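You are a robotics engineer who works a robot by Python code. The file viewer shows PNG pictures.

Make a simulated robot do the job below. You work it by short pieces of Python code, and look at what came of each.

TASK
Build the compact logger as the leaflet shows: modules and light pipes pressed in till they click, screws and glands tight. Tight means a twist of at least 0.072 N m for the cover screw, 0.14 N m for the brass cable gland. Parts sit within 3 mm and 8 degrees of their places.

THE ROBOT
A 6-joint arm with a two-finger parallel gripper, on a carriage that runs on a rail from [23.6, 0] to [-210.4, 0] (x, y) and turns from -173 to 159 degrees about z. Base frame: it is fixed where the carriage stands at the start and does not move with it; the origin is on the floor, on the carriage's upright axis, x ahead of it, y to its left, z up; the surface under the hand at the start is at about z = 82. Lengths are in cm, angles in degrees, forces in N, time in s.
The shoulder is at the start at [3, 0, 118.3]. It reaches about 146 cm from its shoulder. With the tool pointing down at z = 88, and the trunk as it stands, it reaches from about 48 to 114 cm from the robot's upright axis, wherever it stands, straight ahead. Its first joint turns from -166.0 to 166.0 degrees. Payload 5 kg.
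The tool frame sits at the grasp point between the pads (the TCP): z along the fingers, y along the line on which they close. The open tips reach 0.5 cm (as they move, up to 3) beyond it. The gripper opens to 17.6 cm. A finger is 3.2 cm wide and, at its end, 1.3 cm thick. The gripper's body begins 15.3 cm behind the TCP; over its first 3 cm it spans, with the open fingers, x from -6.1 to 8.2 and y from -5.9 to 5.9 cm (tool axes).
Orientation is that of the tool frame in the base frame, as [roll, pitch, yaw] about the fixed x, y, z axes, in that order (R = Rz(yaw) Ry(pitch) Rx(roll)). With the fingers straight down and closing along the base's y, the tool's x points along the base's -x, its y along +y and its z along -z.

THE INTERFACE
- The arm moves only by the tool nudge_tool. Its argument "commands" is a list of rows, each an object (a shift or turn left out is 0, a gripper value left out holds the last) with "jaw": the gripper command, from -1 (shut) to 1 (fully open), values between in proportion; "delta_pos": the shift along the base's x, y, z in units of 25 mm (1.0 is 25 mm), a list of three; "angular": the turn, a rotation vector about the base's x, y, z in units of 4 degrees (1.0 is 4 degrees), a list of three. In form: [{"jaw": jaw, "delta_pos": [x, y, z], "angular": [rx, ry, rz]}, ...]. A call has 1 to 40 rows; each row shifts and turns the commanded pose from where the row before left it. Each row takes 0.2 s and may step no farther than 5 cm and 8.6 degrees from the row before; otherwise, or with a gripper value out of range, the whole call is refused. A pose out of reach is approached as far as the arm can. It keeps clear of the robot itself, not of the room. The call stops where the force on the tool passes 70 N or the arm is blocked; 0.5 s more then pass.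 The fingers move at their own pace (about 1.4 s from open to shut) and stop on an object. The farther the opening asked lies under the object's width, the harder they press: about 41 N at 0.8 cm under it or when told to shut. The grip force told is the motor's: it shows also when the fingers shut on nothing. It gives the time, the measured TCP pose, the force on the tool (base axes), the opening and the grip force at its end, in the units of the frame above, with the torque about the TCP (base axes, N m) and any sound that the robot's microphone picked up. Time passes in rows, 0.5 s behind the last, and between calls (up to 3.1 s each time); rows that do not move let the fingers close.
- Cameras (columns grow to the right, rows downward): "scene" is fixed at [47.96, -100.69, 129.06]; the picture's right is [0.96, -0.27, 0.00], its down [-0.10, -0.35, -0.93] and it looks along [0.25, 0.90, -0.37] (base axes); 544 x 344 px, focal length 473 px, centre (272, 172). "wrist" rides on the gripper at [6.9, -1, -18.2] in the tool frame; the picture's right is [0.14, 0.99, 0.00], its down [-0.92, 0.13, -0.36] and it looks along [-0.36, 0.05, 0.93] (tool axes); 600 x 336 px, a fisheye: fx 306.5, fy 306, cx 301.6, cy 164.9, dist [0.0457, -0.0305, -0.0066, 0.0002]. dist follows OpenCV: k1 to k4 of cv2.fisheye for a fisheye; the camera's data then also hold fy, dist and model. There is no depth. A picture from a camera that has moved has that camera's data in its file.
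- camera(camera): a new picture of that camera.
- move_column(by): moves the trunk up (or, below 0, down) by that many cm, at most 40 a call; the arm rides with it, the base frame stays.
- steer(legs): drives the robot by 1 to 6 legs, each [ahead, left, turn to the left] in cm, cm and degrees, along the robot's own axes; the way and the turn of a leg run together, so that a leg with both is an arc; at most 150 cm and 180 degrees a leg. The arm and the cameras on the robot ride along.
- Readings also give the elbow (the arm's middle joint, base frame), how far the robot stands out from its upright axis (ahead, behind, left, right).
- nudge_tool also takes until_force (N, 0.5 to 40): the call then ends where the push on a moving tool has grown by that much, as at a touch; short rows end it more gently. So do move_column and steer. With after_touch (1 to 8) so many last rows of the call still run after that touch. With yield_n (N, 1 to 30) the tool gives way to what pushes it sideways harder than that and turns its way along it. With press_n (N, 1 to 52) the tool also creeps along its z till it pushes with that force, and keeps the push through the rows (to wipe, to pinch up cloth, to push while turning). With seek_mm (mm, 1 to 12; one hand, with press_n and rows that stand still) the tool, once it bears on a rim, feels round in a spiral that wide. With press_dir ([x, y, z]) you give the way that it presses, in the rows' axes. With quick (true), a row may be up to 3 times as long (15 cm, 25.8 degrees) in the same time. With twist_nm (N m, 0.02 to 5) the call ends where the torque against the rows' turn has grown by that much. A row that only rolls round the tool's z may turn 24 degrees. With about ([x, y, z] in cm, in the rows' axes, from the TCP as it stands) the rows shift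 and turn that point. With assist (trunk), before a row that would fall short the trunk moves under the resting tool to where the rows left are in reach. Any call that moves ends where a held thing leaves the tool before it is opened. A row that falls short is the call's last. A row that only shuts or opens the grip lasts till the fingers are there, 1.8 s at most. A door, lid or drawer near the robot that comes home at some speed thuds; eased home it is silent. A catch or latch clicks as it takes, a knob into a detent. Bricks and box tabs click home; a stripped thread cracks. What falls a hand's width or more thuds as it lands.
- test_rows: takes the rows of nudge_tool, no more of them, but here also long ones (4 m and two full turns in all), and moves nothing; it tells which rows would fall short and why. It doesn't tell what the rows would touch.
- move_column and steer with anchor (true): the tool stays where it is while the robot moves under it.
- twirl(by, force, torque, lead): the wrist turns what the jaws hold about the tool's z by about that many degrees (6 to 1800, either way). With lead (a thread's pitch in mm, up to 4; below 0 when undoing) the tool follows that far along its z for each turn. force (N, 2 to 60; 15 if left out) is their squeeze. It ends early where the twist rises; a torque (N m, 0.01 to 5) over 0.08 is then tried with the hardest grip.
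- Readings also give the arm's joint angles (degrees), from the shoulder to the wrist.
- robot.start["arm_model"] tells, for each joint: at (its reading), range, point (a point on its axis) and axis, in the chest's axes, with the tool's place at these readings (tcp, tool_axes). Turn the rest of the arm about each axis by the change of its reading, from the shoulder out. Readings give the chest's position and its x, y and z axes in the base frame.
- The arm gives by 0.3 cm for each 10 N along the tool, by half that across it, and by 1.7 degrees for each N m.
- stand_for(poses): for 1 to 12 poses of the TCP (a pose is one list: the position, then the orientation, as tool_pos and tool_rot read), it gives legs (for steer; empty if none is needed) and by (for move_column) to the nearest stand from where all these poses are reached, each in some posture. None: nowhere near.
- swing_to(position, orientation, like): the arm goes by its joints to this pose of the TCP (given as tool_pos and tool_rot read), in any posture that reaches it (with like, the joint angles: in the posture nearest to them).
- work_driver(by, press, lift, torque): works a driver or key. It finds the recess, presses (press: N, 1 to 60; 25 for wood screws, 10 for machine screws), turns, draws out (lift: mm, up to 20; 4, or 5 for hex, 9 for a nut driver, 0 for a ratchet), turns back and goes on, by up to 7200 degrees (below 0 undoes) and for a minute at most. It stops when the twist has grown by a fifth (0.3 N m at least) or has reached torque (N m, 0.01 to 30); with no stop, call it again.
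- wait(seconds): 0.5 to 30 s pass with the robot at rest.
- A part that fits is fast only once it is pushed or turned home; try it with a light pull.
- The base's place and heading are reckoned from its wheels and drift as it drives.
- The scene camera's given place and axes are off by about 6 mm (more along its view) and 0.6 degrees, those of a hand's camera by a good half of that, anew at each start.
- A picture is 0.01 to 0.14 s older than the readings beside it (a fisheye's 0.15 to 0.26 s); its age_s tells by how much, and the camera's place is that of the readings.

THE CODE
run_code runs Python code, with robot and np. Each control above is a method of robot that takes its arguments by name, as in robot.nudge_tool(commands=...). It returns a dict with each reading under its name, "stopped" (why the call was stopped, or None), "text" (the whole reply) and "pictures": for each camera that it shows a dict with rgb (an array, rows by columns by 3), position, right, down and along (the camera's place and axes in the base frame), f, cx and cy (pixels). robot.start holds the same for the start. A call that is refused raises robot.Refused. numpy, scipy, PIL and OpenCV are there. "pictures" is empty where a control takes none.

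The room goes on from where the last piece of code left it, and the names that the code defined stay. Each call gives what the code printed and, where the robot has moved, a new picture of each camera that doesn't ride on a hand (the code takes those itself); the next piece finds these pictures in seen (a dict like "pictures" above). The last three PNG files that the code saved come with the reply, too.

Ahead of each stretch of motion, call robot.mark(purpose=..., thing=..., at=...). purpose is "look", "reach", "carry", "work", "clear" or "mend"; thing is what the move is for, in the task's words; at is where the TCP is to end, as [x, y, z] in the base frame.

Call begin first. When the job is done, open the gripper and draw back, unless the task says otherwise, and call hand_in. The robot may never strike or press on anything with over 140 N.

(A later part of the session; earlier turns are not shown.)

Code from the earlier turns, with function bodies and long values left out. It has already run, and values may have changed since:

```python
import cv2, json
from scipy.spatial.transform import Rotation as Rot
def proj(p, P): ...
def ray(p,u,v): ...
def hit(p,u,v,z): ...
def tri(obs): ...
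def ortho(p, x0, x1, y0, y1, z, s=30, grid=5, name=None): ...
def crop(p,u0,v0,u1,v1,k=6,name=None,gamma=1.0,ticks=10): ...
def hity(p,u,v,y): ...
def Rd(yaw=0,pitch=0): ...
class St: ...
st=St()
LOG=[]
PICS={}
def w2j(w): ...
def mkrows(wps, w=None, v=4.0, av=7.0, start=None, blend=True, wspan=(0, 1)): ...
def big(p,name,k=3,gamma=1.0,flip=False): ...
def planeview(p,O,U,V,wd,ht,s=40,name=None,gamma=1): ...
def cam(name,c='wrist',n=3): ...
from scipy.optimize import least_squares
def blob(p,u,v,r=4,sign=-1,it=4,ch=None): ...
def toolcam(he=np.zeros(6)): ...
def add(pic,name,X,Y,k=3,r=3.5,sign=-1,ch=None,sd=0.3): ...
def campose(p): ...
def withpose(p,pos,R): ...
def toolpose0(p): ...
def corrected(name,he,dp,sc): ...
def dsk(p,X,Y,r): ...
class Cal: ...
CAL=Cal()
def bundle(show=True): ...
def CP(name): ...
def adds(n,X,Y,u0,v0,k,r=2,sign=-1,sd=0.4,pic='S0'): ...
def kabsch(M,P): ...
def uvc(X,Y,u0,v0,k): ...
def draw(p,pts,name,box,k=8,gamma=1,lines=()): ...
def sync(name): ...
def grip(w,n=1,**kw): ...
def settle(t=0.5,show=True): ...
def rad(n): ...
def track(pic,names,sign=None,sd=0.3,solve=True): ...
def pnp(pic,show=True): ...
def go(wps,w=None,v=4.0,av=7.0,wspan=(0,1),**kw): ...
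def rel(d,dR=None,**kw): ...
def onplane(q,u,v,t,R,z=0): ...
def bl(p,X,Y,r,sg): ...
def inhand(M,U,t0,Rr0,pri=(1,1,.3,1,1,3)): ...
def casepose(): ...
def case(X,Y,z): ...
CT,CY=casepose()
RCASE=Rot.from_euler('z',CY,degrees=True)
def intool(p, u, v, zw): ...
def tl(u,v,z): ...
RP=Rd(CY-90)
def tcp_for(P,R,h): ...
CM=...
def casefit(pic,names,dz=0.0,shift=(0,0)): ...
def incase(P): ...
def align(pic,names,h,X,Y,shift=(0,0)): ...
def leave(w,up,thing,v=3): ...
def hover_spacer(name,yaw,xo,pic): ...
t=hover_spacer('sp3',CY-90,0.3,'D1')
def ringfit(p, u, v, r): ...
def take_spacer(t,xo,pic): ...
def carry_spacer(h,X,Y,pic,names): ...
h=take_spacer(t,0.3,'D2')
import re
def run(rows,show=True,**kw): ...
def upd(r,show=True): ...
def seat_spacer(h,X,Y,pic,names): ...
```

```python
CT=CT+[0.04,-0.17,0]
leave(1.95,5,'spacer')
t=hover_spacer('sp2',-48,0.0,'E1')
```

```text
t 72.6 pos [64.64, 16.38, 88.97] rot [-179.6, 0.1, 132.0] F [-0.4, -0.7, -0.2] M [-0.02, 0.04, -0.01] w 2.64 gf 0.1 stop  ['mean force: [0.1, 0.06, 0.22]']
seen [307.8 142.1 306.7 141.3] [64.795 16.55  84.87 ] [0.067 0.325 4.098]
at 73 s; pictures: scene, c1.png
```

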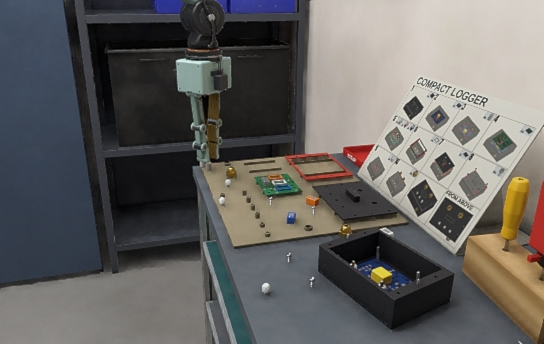

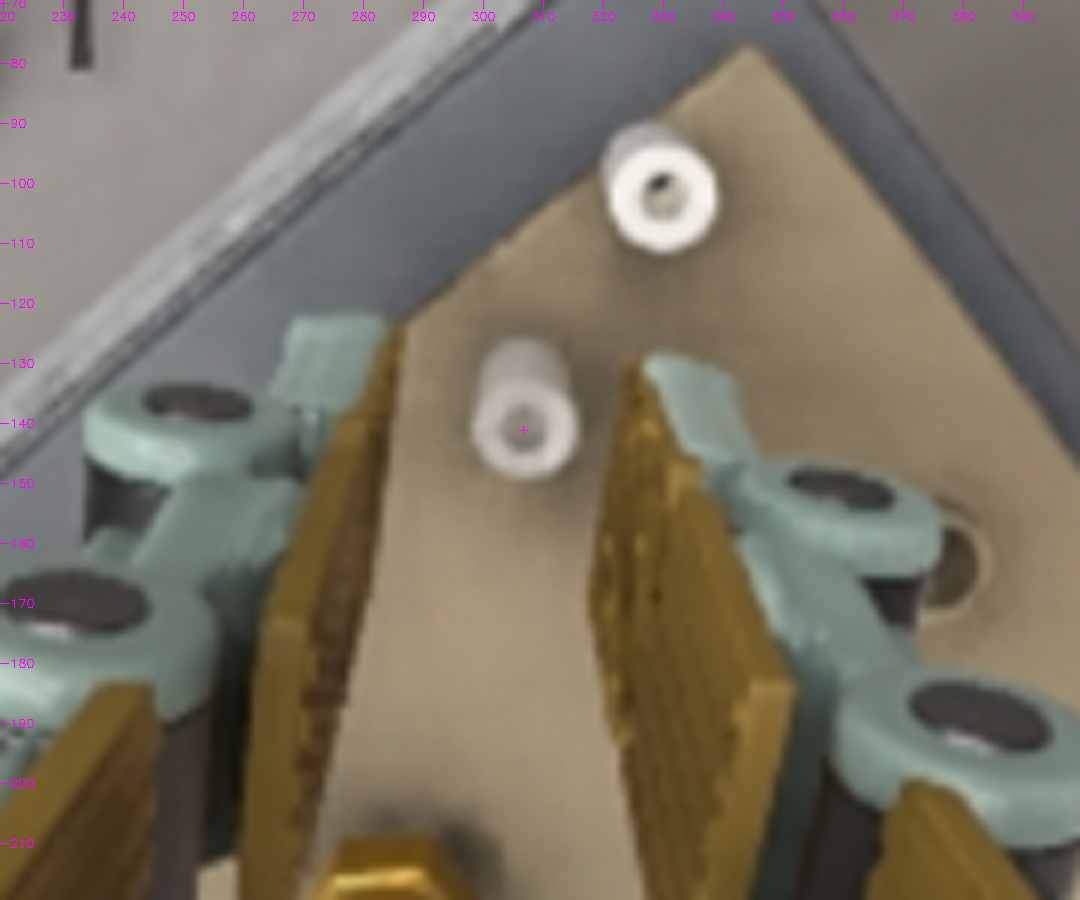

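```python
def settle(t=0.5,show=True,blend=0.6):
    r=upd(robot.wait(seconds=t),show); st.cmd=st.cmd+blend*(st.pos-st.cmd); return r
st.cmd=st.cmd+0.7*(st.pos-st.cmd)
h=take_spacer(t,0.0,'E2'); print(h)
carry_spacer(h,4.6,-3.4,'E3',None)
```

```text
t 75.2 pos [64.98, 16.73, 86.0] rot [-179.4, 0.1, 132.0] F [-0.4, 0.5, 0.4] M [-0.01, -0.01, 0.02] w 1.28 gf 23.6 stop  ['mean force: [0.02, 0.24, -0.01]']
in hand [ 0.005 -0.064  1.131]
[ 0.008 -0.003  3.441]
t 80.2 pos [87.04, -36.85, 90.11] rot [-179.9, 0.0, -164.4] F [-0.5, 0.3, 0.2] M [0.02, 0.01, -0.02] w 1.28 gf 23.6 stop  ['mean force: [0.26, -0.16, 0.21]']
at 80 s; pictures: scene, c1.png, c2.png
```

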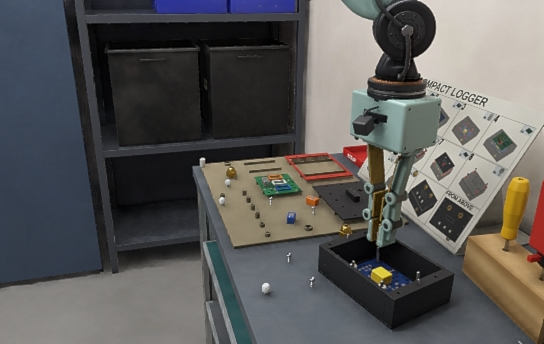

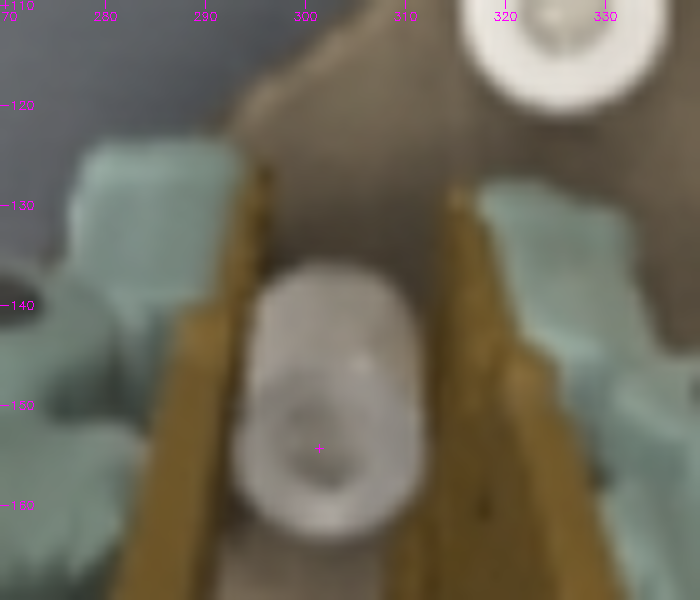

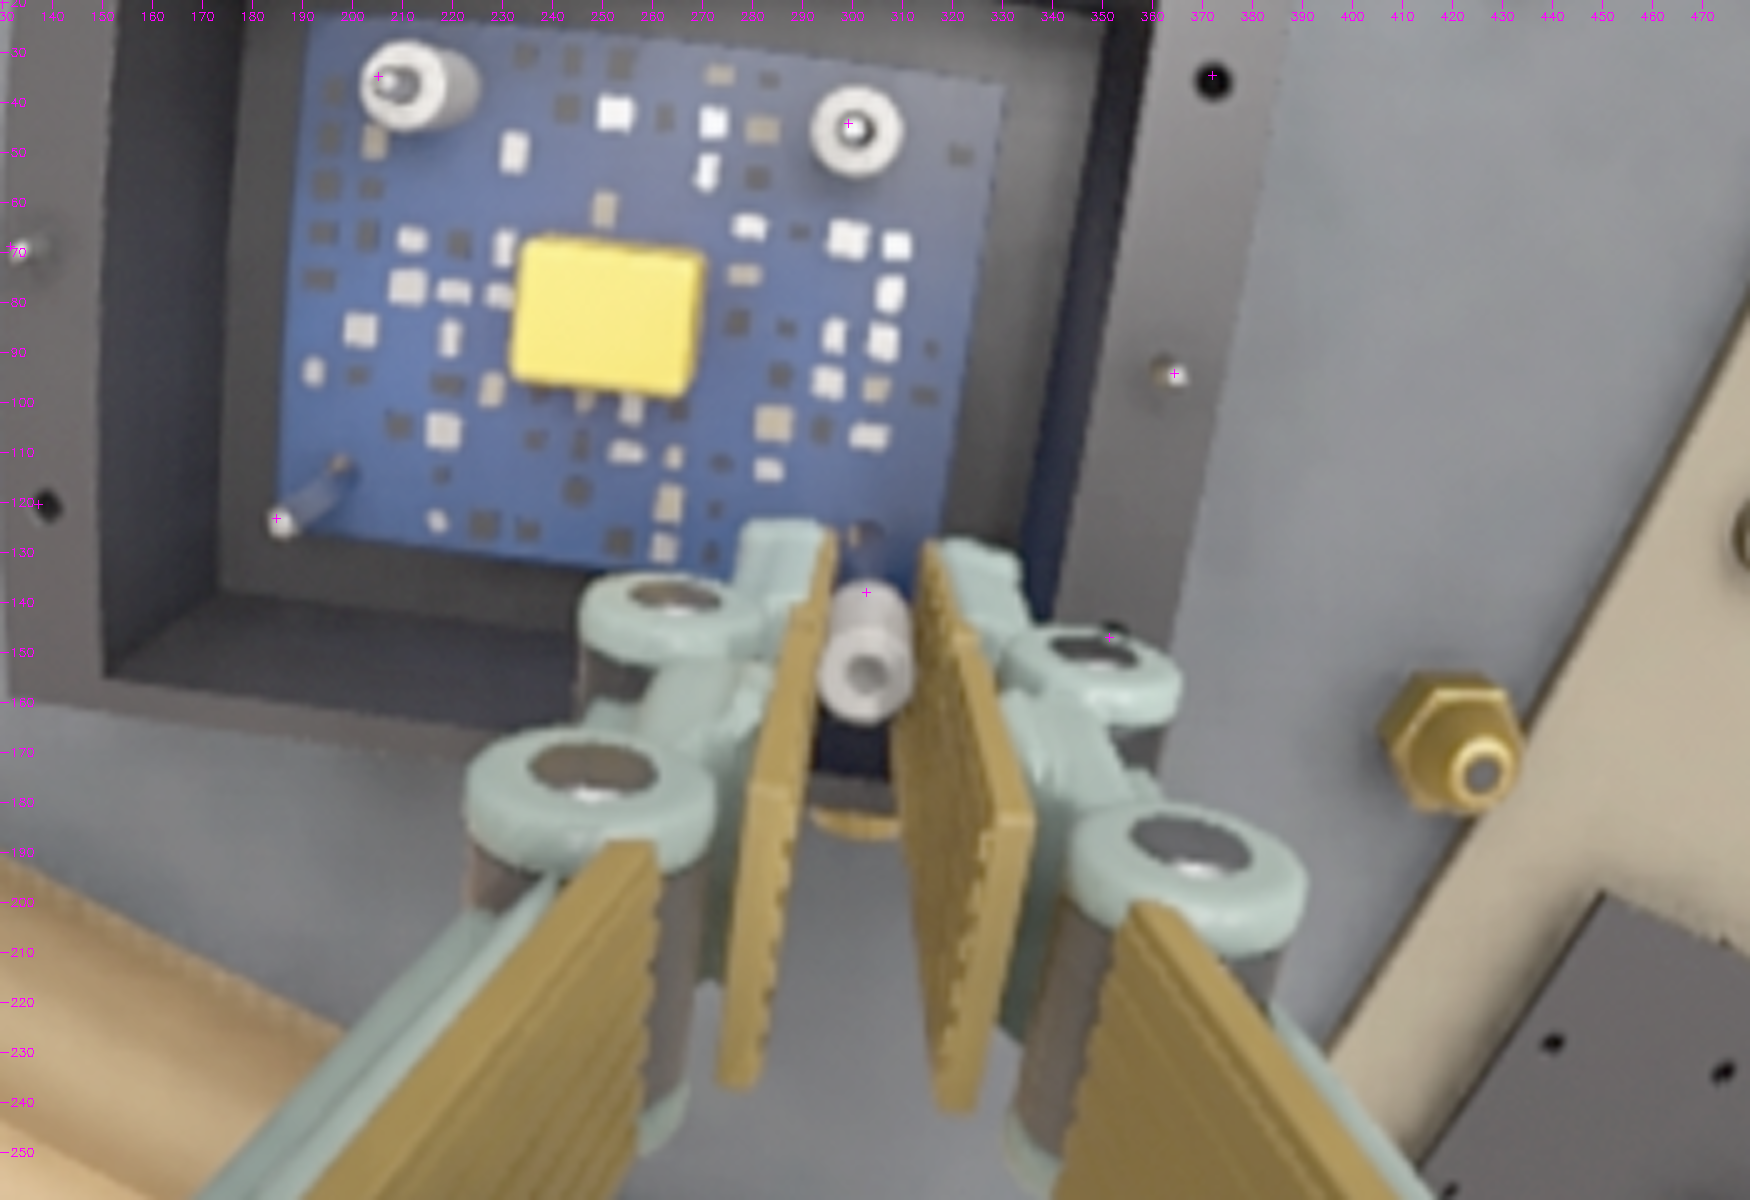

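```python
def settle(t=0.5,show=True,blend=0.15):
    r=upd(robot.wait(seconds=t),show); st.cmd=st.cmd+blend*(st.pos-st.cmd); return r
tc=toolcam(CAL.he)
def sym(l,r):
    s=least_squares(lambda s:np.r_[proj(tc,s*[1,-1,1])-l,proj(tc,s)-r],[1.8,2,-1]); return s.x.round(2),np.abs(s.fun).max().round(2)
f7=lambda X,Y:np.array(uvc(X,Y,200,60,7))
print('knuckle centre',sym(f7(455,555),f7(1043,632)))
print('knuckle outer',sym(f7(320,585),f7(1167,685)))
print('tip outer',sym(f7(548,455),f7(935,500)))
print('2nd knuckle',sym(f7(340,797),f7(1178,898)))
q=casefit('E3',['h1','h4','p2','d1'],shift=(1,.7))
for X,Y in ((215,176),(105,678),(1100,200)): print(incase(hit(q,*uvc(X,Y,130,20,5),87.55)))
print(incase(hit(q,*uvc(108,180,130,20,5),87.55)),incase(hit(q,*uvc(1125,260,130,20,5),87.55)))
u,v=ringfit(PICS['E3'],302.5,154.3,9.8); print(u,v,tl(u,v,1.13))
```

```text
knuckle centre (array([ 1.77,  2.34, -2.17]), np.float64(0.11))
knuckle outer (array([ 1.57,  3.32, -2.59]), np.float64(0.87))
tip outer (array([1.6 , 1.91, 2.15]), np.float64(0.53))
2nd knuckle (array([ 1.81,  2.43, -7.12]), np.float64(0.37))
E3 dp [-0.041 -0.079  0.151 -0.034  0.009 -0.005] res {'h1': [0.1, -0.1], 'h4': [-0.2, 0.1], 'p2': [0.3, -0.4], 'd1': [-0.2, 0.2]}
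[-5.421  1.91  87.55 ]
[-7.139 -5.9   87.55 ]
[ 6.834  2.922 87.55 ]
[-7.139  1.778 87.55 ] [ 7.308  2.172 87.55 ]
302.9 154.4 [0.012 0.033 1.13 ]
at 80 s; pictures: none, as the robot has not moved
```

```python
def seat_spacer(h,X,Y,pic,names,zend=82.85,shift=(0,0)):
    d,c=align(pic,names,h,X,Y,shift=shift)
    rel(d*0.8+[0,0,86.6-c[2]],v=0.4,show=False); settle(show=False); cam(pic+'b'); d,c=align(pic+'b',names,h,X,Y,shift=shift)
    if np.linalg.norm(d)>0.16: print('too far off'); return
    z0=st.pos[2]
    go([(st.cmd+d*0.5+[0,0,-0.15],st.cR),(st.cmd+d*0.5+[0,0,zend-c[2]],st.cR)],v=0.45,until_force=4)
    print('bottom',c[2]-(z0-st.pos[2])); p=cam(pic+'c'); crop(p,200,60,420,220,7,'c1.png',gamma=.7)
h[1]=0.02
seat_spacer(h,4.6,-3.4,'E3',['h1','h4','p2','d1'],zend=83.55,shift=(.7,.5))
```

```text
E3 dp [-0.042 -0.079  0.154 -0.033  0.01  -0.001] res {'h1': [0.1, -0.1], 'h4': [-0.2, 0.1], 'p2': [0.3, -0.4], 'd1': [-0.2, 0.2]}
at [ 4.573 -3.678 86.848] err [0.027 0.278]
E3b dp [-0.022 -0.011  0.161 -0.033 -0.004  0.066] res {'h1': [0.1, -0.0], 'h4': [-0.1, 0.1], 'p2': [0.0, 0.1], 'd1': [-0.0, -0.2]}
at [ 4.652 -3.557 86.695] err [-0.052  0.157]
too far off
at 81 s; pictures: scene
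```

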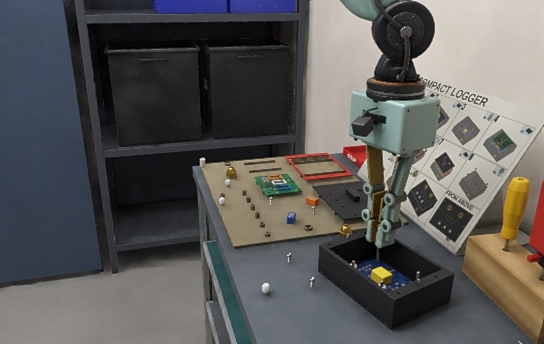

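```python
d,c=align('E3b',['h1','h4','p2','d1'],h,4.6,-3.4)
z0=st.pos[2]
go([(st.cmd+d*0.85+[0,0,-0.12],st.cR),(st.cmd+d*0.85+[0,0,83.55-c[2]],st.cR)],v=0.35,until_force=4)
print('bottom',c[2]-(z0-st.pos[2])); p=cam('E4'); crop(p,200,60,420,220,7,'c1.png',gamma=.7);
```

```text
E3b dp [-0.021 -0.012  0.159 -0.033 -0.004  0.064] res {'h1': [0.1, -0.0], 'h4': [-0.1, 0.1], 'p2': [-0.0, 0.1], 'd1': [-0.0, -0.2]}
at [ 4.652 -3.558 86.694] err [-0.052  0.158]
t 82.8 pos [86.58, -37.01, 89.17] rot [-179.5, 0.5, -164.5] F [4.4, -1.3, -2.2] M [-0.07, -0.27, 0.03] w 1.28 gf 23.3 stop stopped in row 6: the force on the tool changed by as much as was aske []
bottom 85.89375683071087
at 83 s; pictures: scene, c1.png
```

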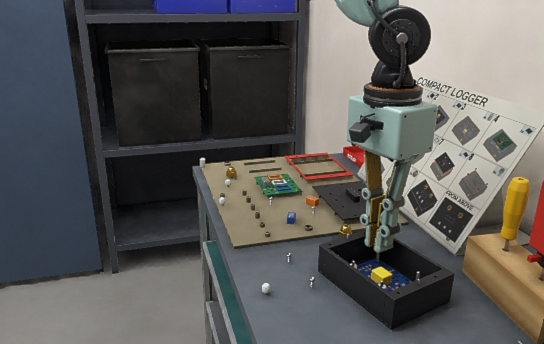

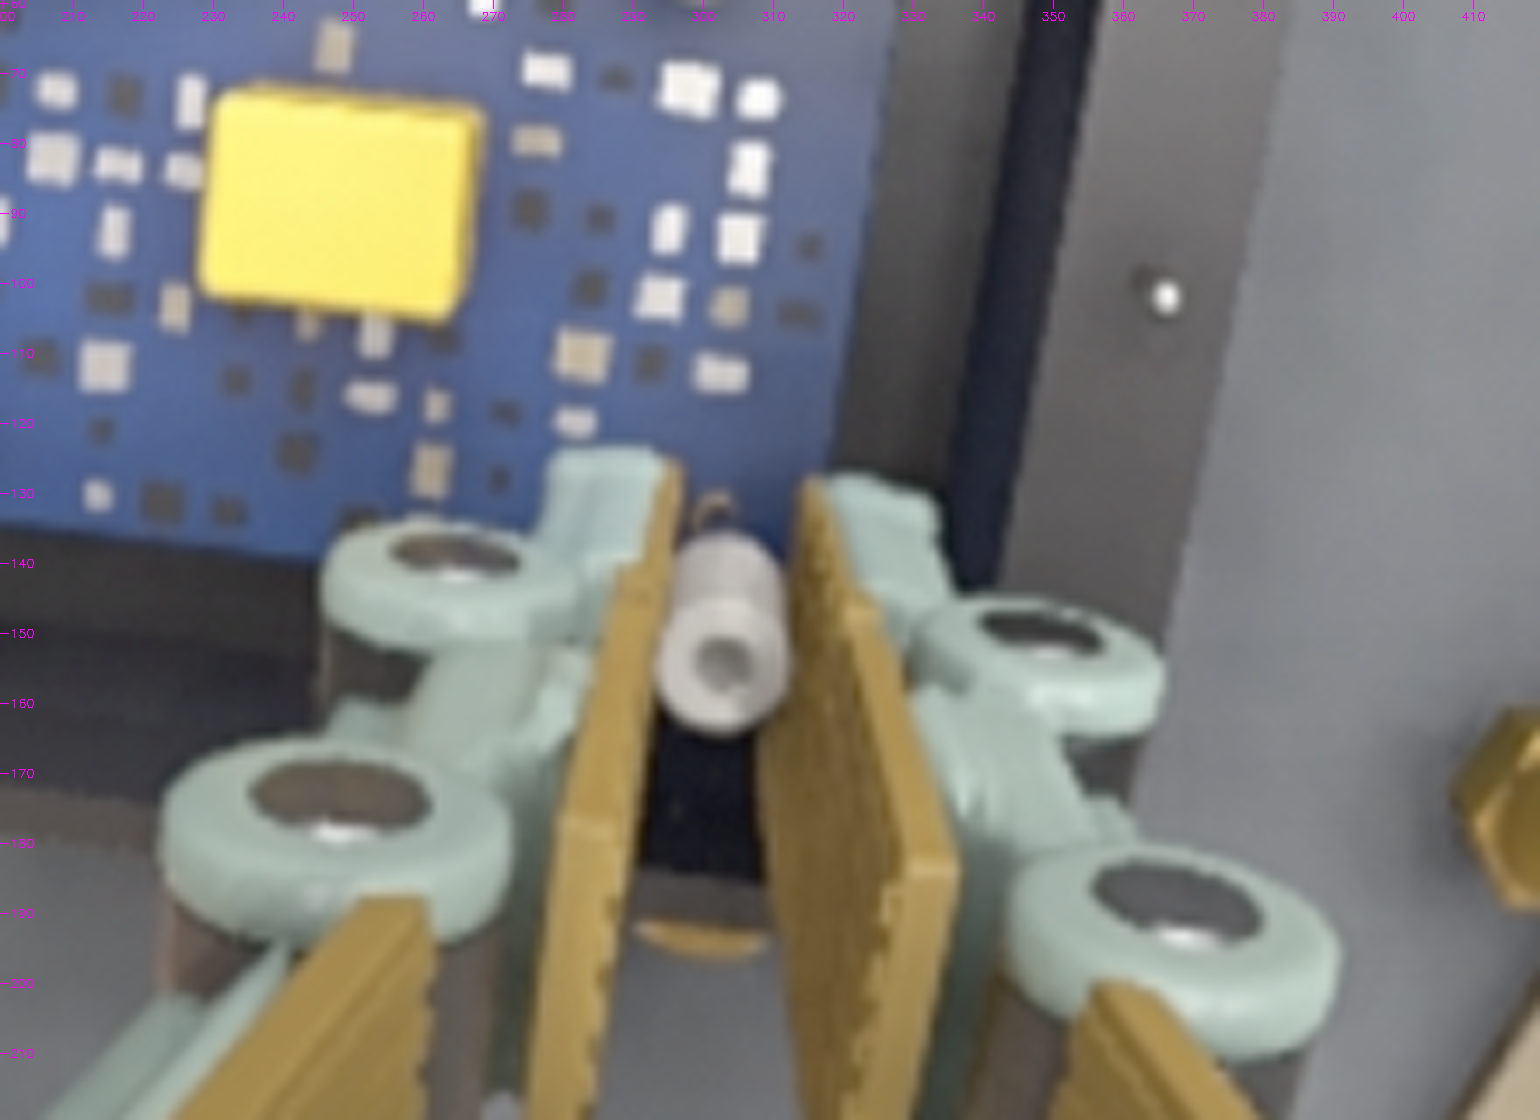

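```python
d,c=align('E4',['h1','h4','p2','d1'],h,4.6,-3.4)
z0=st.pos[2]; d=np.array([0.16,-0.04,0])
go([(st.cmd+d+[0,0,-0.12],st.cR),(st.cmd+d+[0,0,83.55-c[2]],st.cR)],v=0.35,until_force=6)
print('bottom',c[2]-(z0-st.pos[2])); p=cam('E5'); crop(p,200,60,420,220,7,'c1.png',gamma=.7);
d,c=align('E5',['h1','h4','p2','d1'],h,4.6,-3.4)
```

```text
E4 dp [ 0.005  0.028  0.153 -0.017  0.011 -0.09 ] res {'h1': [0.1, -0.1], 'h4': [-0.1, -0.0], 'p2': [0.1, 0.1], 'd1': [-0.2, 0.6]}
at [ 4.613 -3.345 85.848] err [-0.013 -0.055]
t 84.5 pos [86.78, -37.23, 88.46] rot [-179.9, -0.1, -164.5] F [0.4, -1.6, -1.8] M [0.03, 0.04, -0.04] w 1.28 gf 22.8 stop stopped in row 6: the force on the tool changed by as much as was aske []
bottom 85.1378898518104
E5 dp [-0.095  0.048  0.091 -0.019  0.013 -0.018] res {'h1': [0.2, -0.1], 'h4': [-0.1, 0.1], 'p2': [0.1, -0.2], 'd1': [-0.4, 0.2]}
at [ 4.519 -3.398 85.176] err [ 0.081 -0.002]
at 84 s; pictures: scene, c1.png
```

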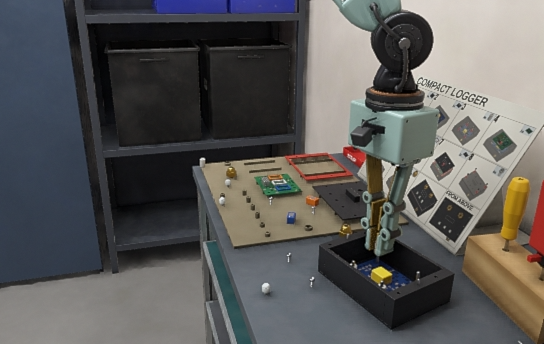

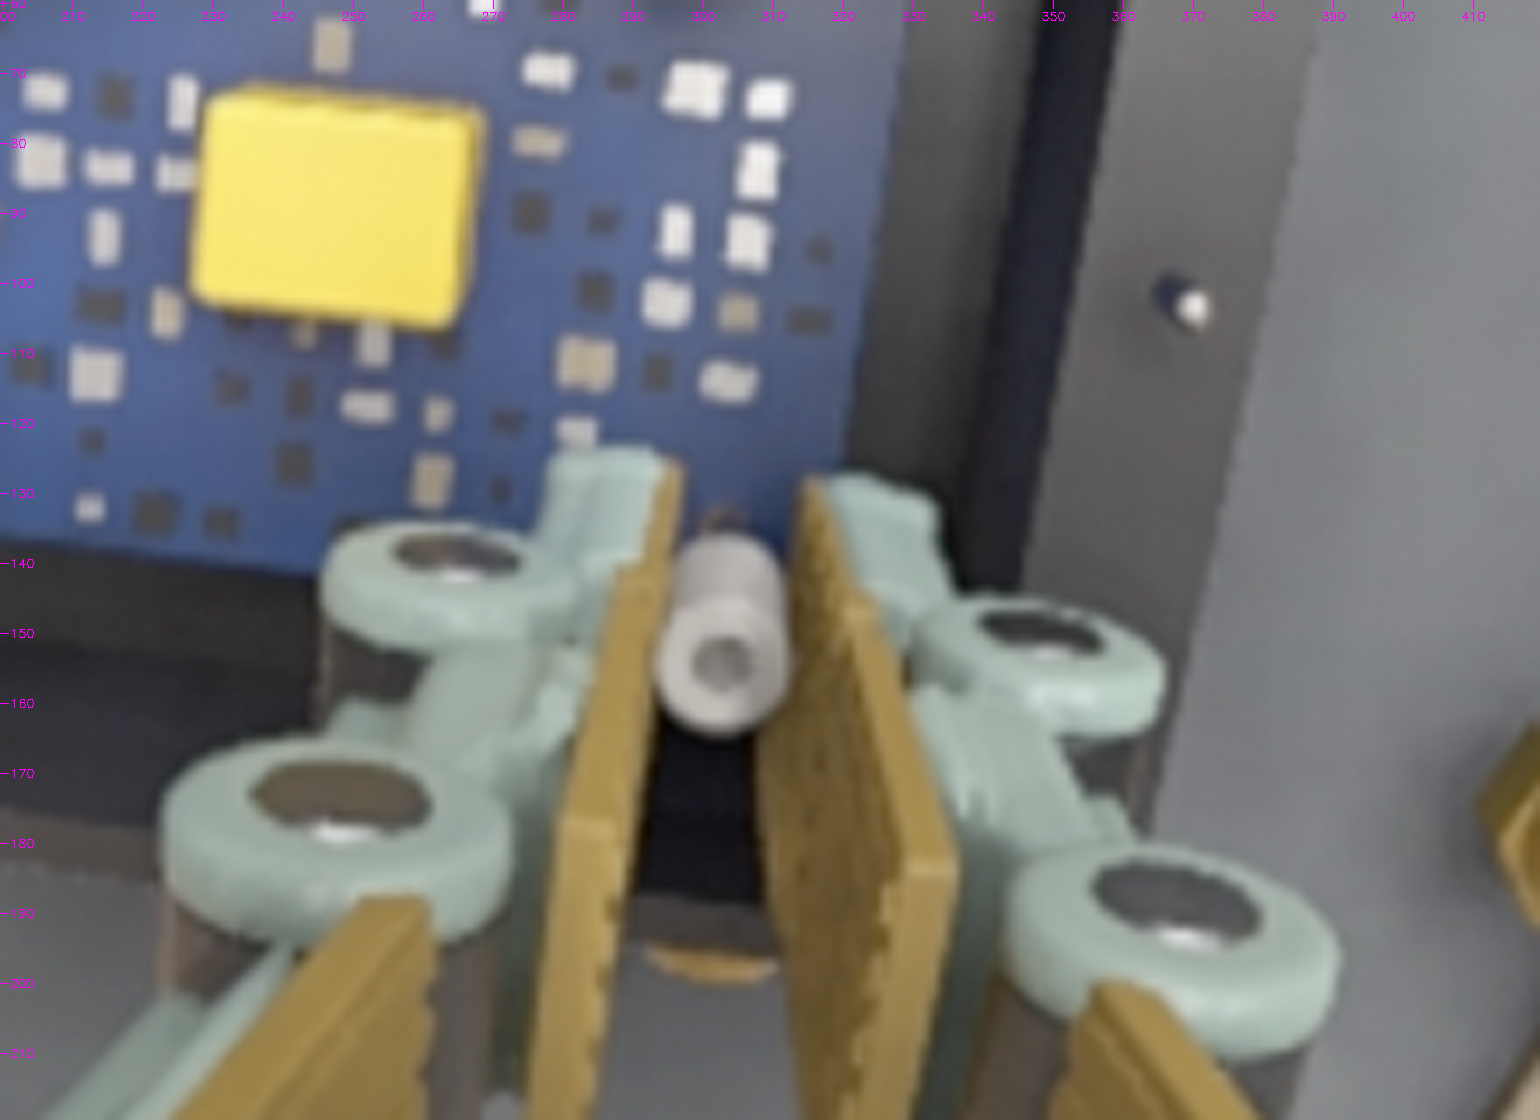

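```python
z0=st.pos[2]
rel([0,0.02,83.55-c[2]],v=0.45,until_force=6)
print('bottom',c[2]-(z0-st.pos[2])); p=cam('E6'); crop(p,200,60,420,220,7,'c1.png',gamma=.7);
d,c=align('E6',['h1','h4','p2','d1'],h,4.6,-3.4)
```

```text
t 85.6 pos [86.78, -37.22, 88.46] rot [-179.9, 0.0, -164.5] F [-0.4, -2.5, 0.5] M [0.15, 0.06, 0.01] w 1.28 gf 22.9 stop stopped in row 3: the force on the tool changed by as much as was aske []
bottom 85.17580255754046
E6 dp [-0.092  0.046  0.073 -0.015  0.013 -0.011] res {'h1': [0.1, -0.1], 'h4': [-0.1, 0.1], 'p2': [0.1, -0.1], 'd1': [-0.4, 0.2]}
at [ 4.524 -3.402 85.158] err [0.076 0.002]
at 86 s; pictures: scene, c1.png
```

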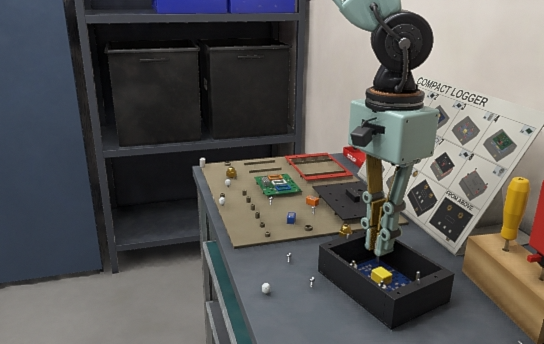

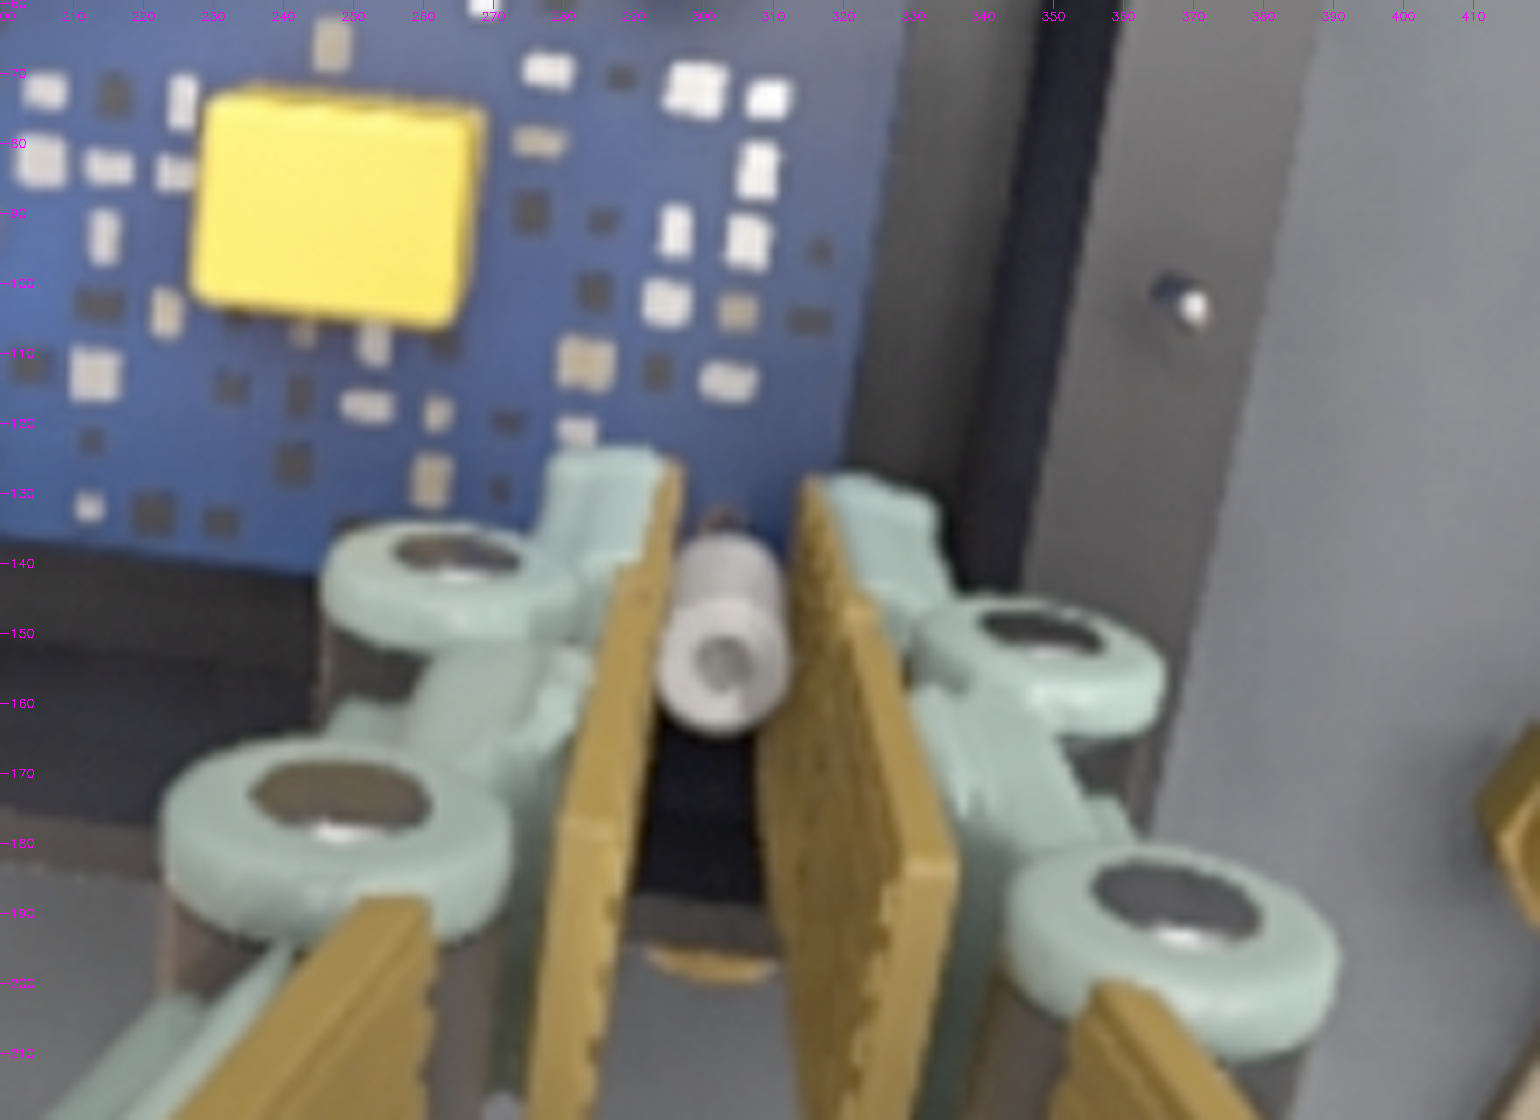

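```python
def ft(n=4):
    F=[];Mo=[]
    for i in range(n):
        r=upd(robot.wait(seconds=0.5),False); F.append(r['mean force']); Mo.append(r['moment'])
    print('F',np.mean(F,0).round(2),'M',np.mean(Mo,0).round(3),'+-',(np.std(Mo,0)/np.sqrt(n)).round(3),st.pos); return np.mean(F,0),np.mean(Mo,0)
ft(3)
S=cam('E6s','scene',n=4); draw(CP('E6s'),[case(7.2,y,87.55) for y in (-5.6,-3.4,0)]+[case(4.6,-3.4,86.3)],'c1.png',(350,195,420,280),k=14,gamma=.6)
```

```text
F [-0.69 -3.33  0.05] M [ 0.07   0.06  -0.013] +- [0.012 0.012 0.007] [ 86.78 -37.22  88.46]
at 87 s; pictures: scene, c1.png
```

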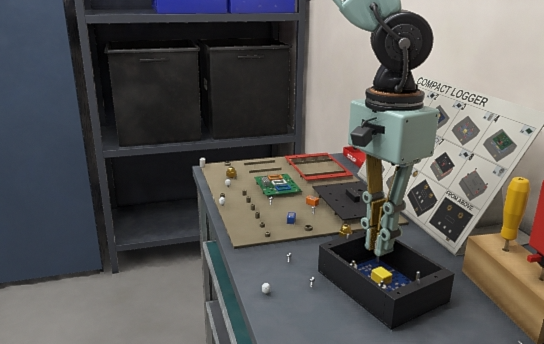

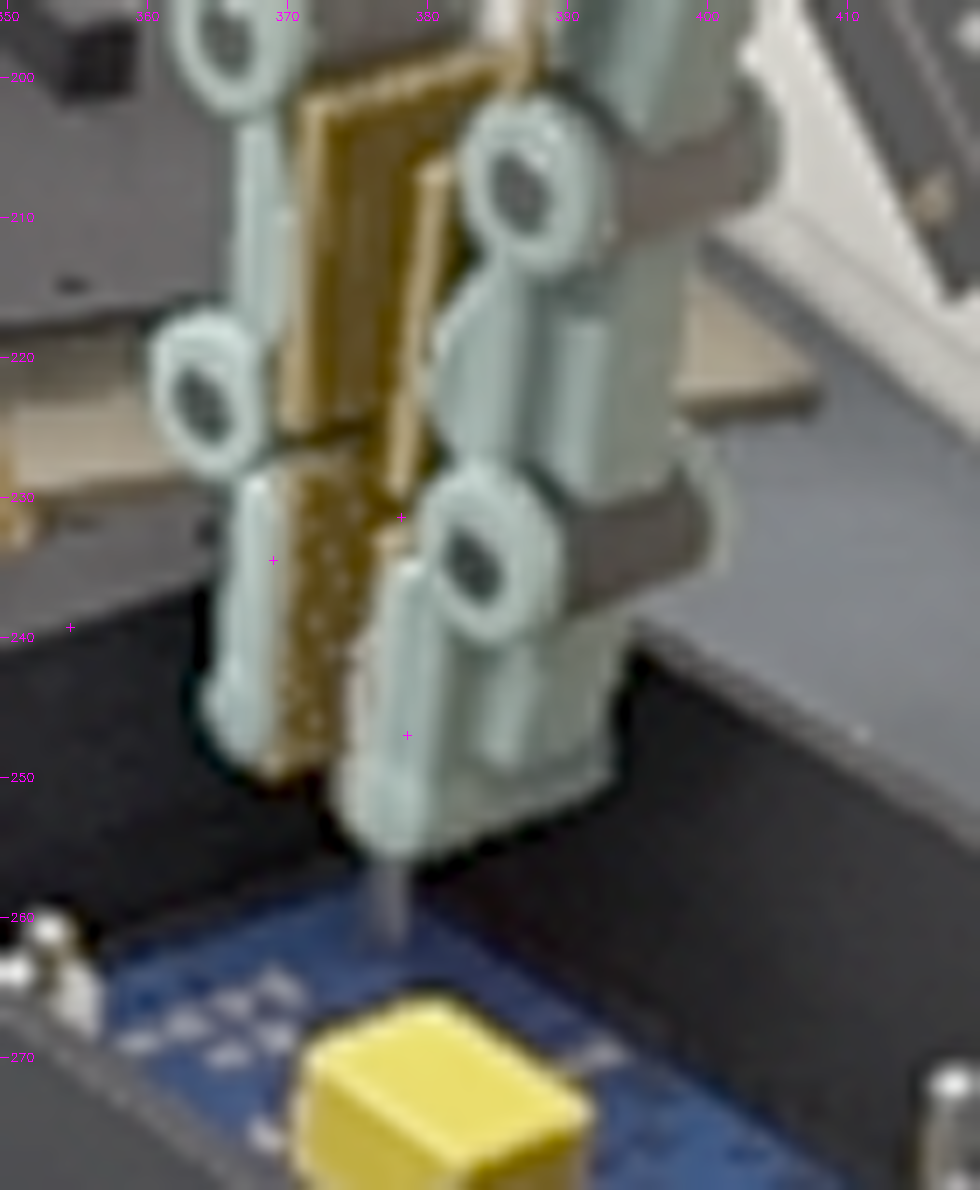

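```python
rel([0,0,0.35],v=0.4)
robot.mark(purpose='clear',thing='spacer',at=(st.cmd+[0,0,4]).tolist())
run([dict(jaw=w2j(1.7),delta_pos=(RCASE.apply([-0.06,0,0])/2.5).tolist(),angular=[0,0,0]),dict(jaw=w2j(1.7),delta_pos=[0,0,0],angular=[0,0,0])])
p=cam('E7'); crop(p,200,60,420,220,7,'c1.png',gamma=.7);
```

```text
t 87.6 pos [86.79, -37.22, 88.47] rot [-179.9, -0.2, -164.4] F [-3.7, -2.4, -5.7] M [0.01, 0.14, 0.02] w 1.28 gf 22.9 stop  []
t 88.8 pos [86.67, -37.19, 88.93] rot [-179.8, 0.3, -164.5] F [1.5, -3.0, -1.5] M [0.0, 0.02, -0.03] w 1.64 gf 0.1 stop  []
at 89 s; pictures: scene, c1.png
```

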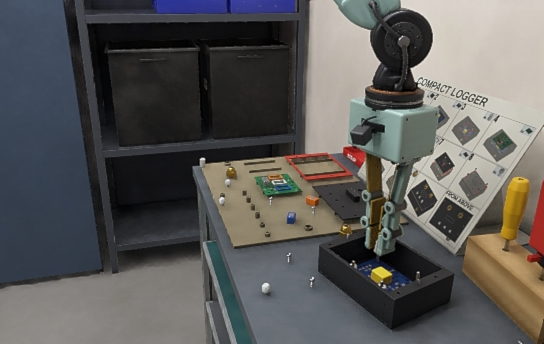

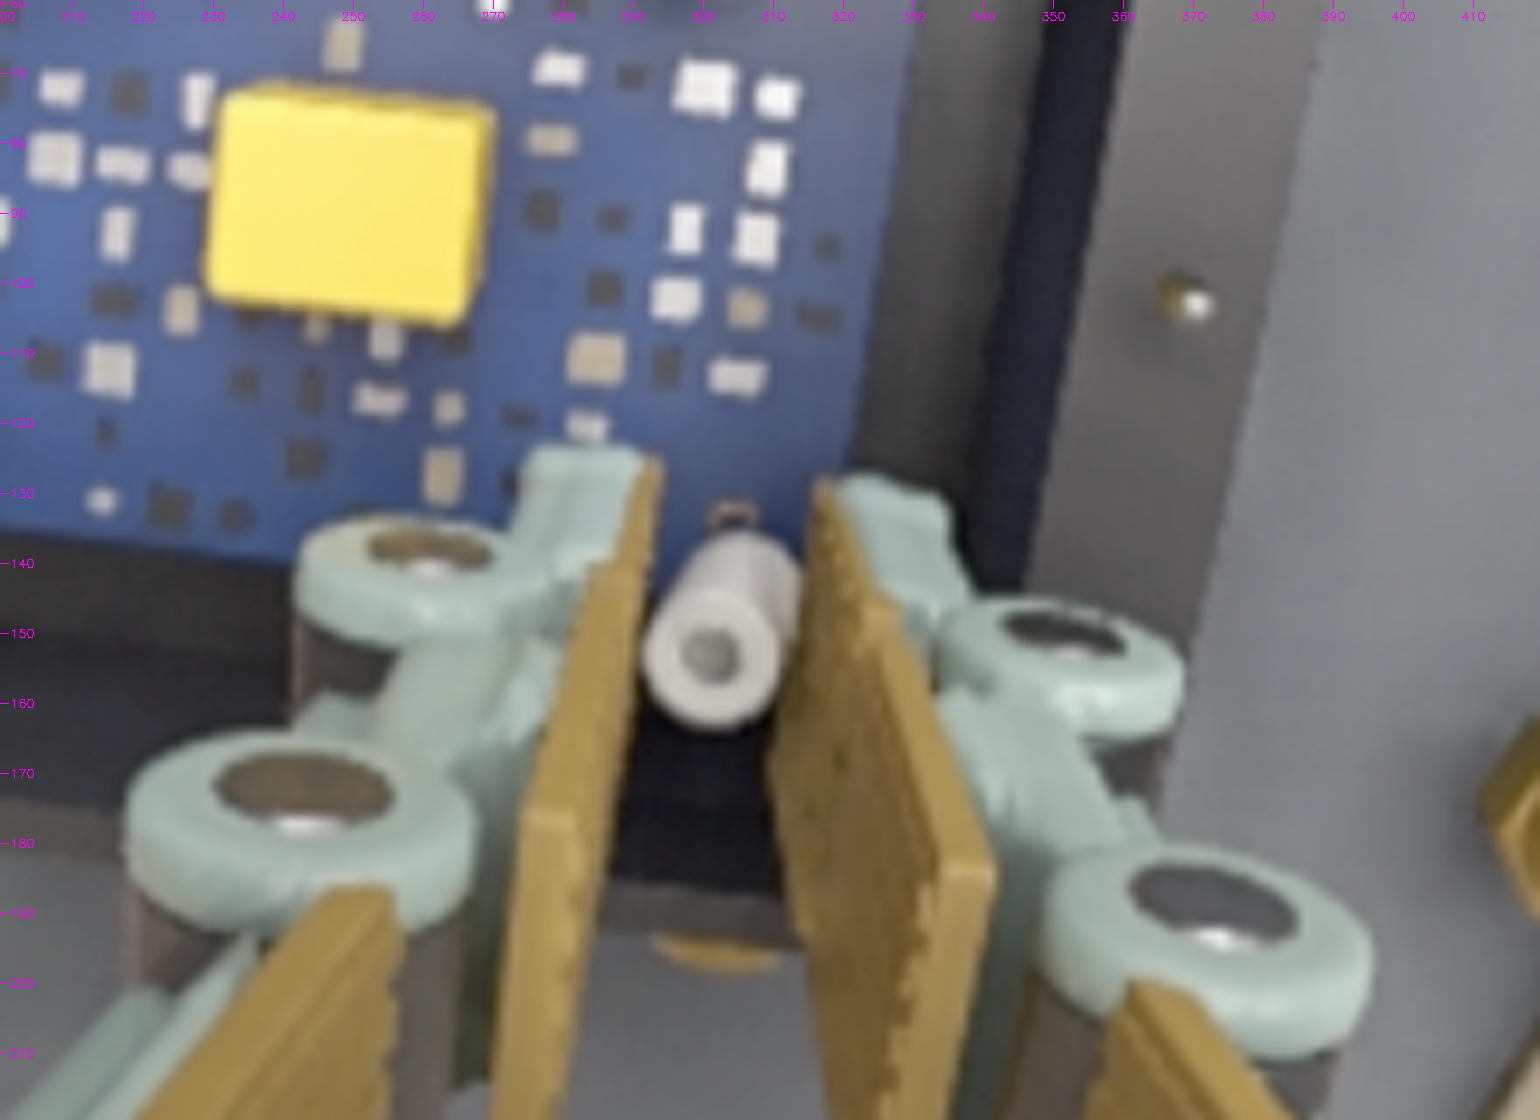

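```python
ft(2)
p=cam('E8'); crop(p,250,110,360,190,12,'c1.png',gamma=.7);
d,c=align('E8',['h1','h4','p2','d1'],h,4.6,-3.4)
S=cam('E8s','scene',n=4); draw(CP('E8s'),[case(4.6,-3.4,z) for z in (83.1,85.4,86.3)],'c2.png',(350,215,410,275),k=14,gamma=.6)
```

```text
F [ 0.72 -2.5  -0.55] M [-0.015 -0.015  0.01 ] +- [0.011 0.004 0.007] [ 86.66 -37.17  88.95]
E8 dp [ 0.004 -0.026  0.024 -0.013 -0.003  0.016] res {'h1': [0.1, 0.0], 'h4': [-0.1, 0.0], 'p2': [0.1, 0.1], 'd1': [-0.2, -0.2]}
at [ 4.458 -3.393 85.468] err [ 0.142 -0.007]
at 90 s; pictures: scene, c1.png, c2.png
```

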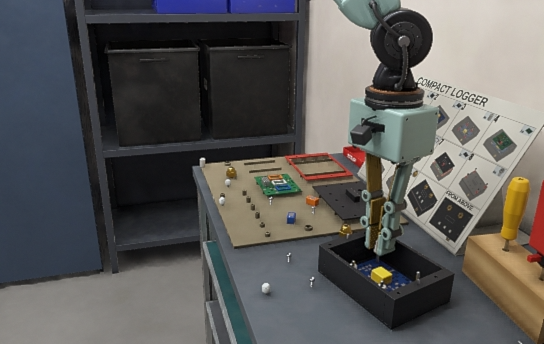

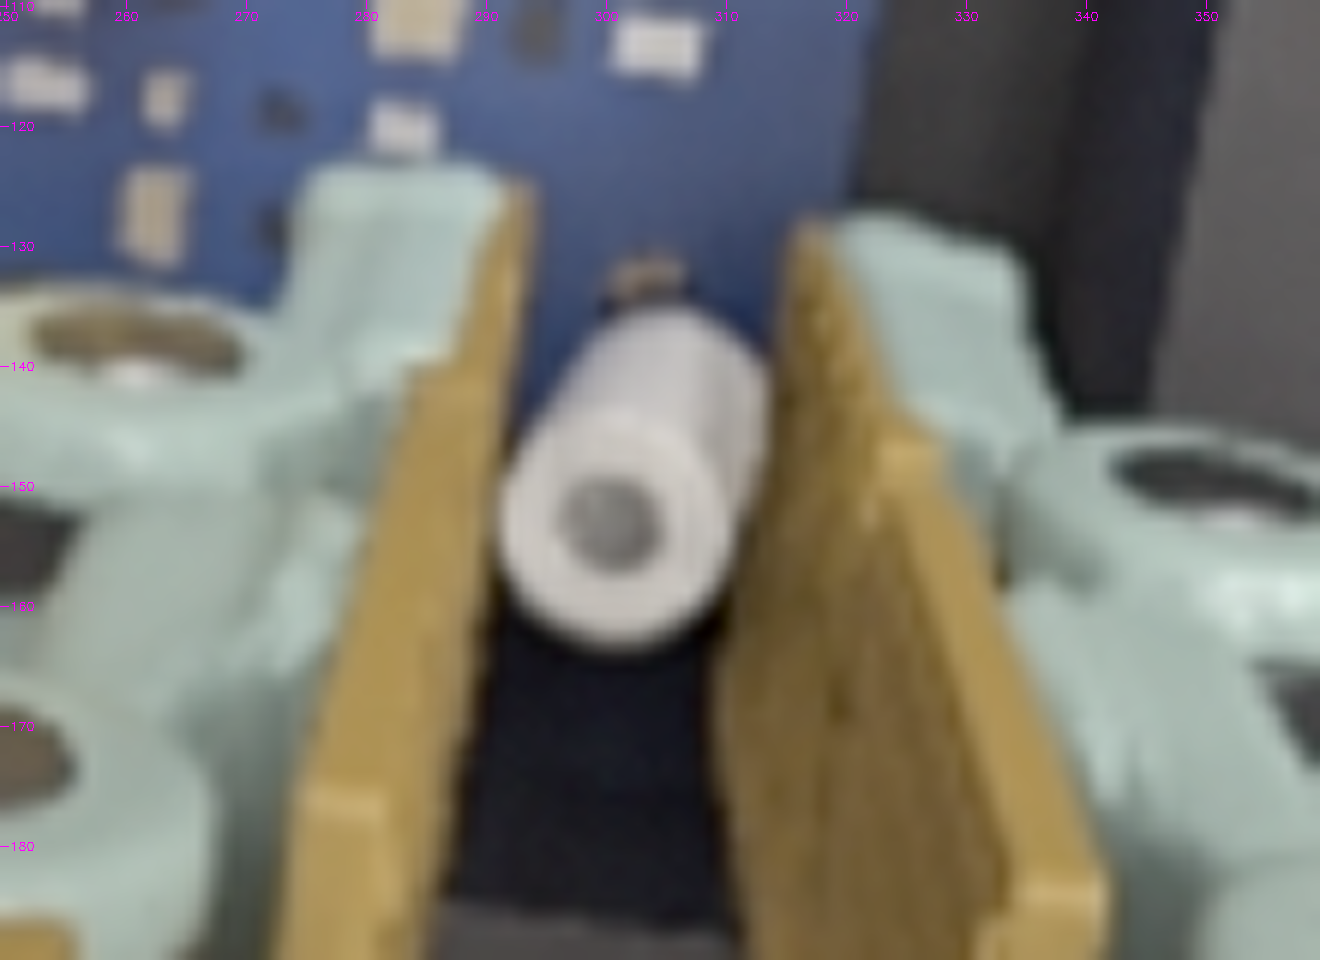

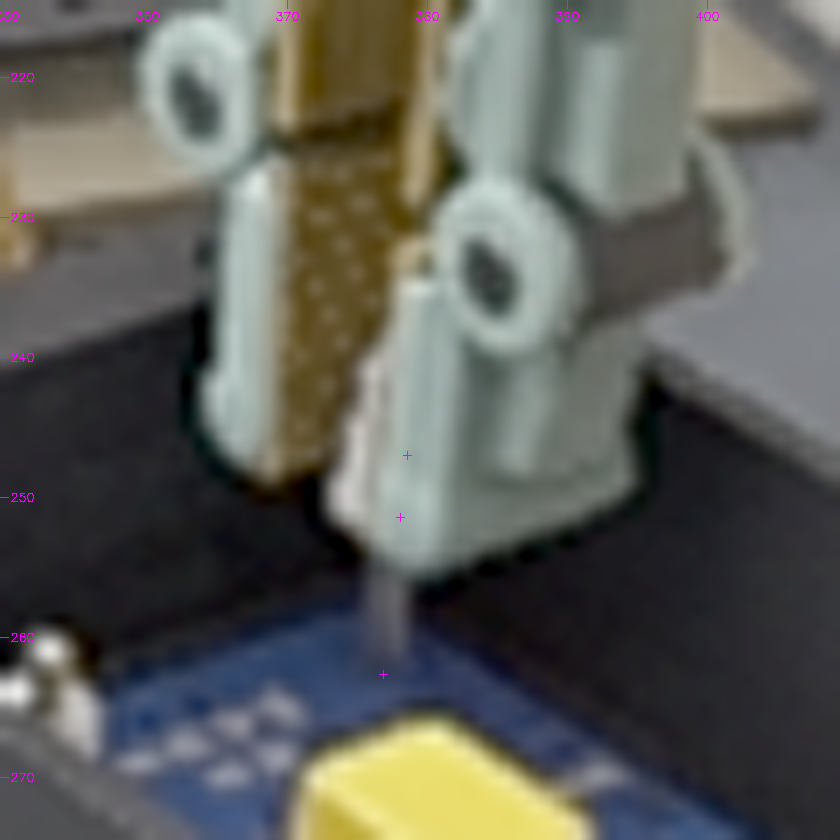

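```python
rel(RCASE.apply([0.12,0,0.5]),v=0.25)
ft(1)
p=cam('E9'); crop(p,250,110,360,190,12,'c1.png',gamma=.7);
d,c=align('E9',['h1','h4','p2','d1'],h,4.6,-3.4)
S=cam('E9s','scene',n=4); draw(CP('E9s'),[case(4.6,-3.4,z) for z in (83.1,85.4,86.3)],'c2.png',(350,215,410,275),k=14,gamma=.6)
```

```text
t 91.2 pos [86.65, -37.09, 89.32] rot [-179.7, 0.3, -164.4] F [-0.4, 0.0, 0.1] M [-0.01, 0.02, -0.05] w 1.69 gf 0.1 stop  []
F [-0.51 -0.35  0.33] M [ 0.03 -0.01  0.02] +- [0. 0. 0.] [ 86.66 -37.09  89.33]
E9 dp [-0.04   0.022  0.034 -0.008  0.011 -0.01 ] res {'h1': [0.1, -0.1], 'h4': [-0.1, 0.1], 'p2': [0.1, -0.2], 'd1': [-0.2, 0.3]}
at [ 4.594 -3.441 85.928] err [0.006 0.041]
at 92 s; pictures: scene, c1.png, c2.png
```

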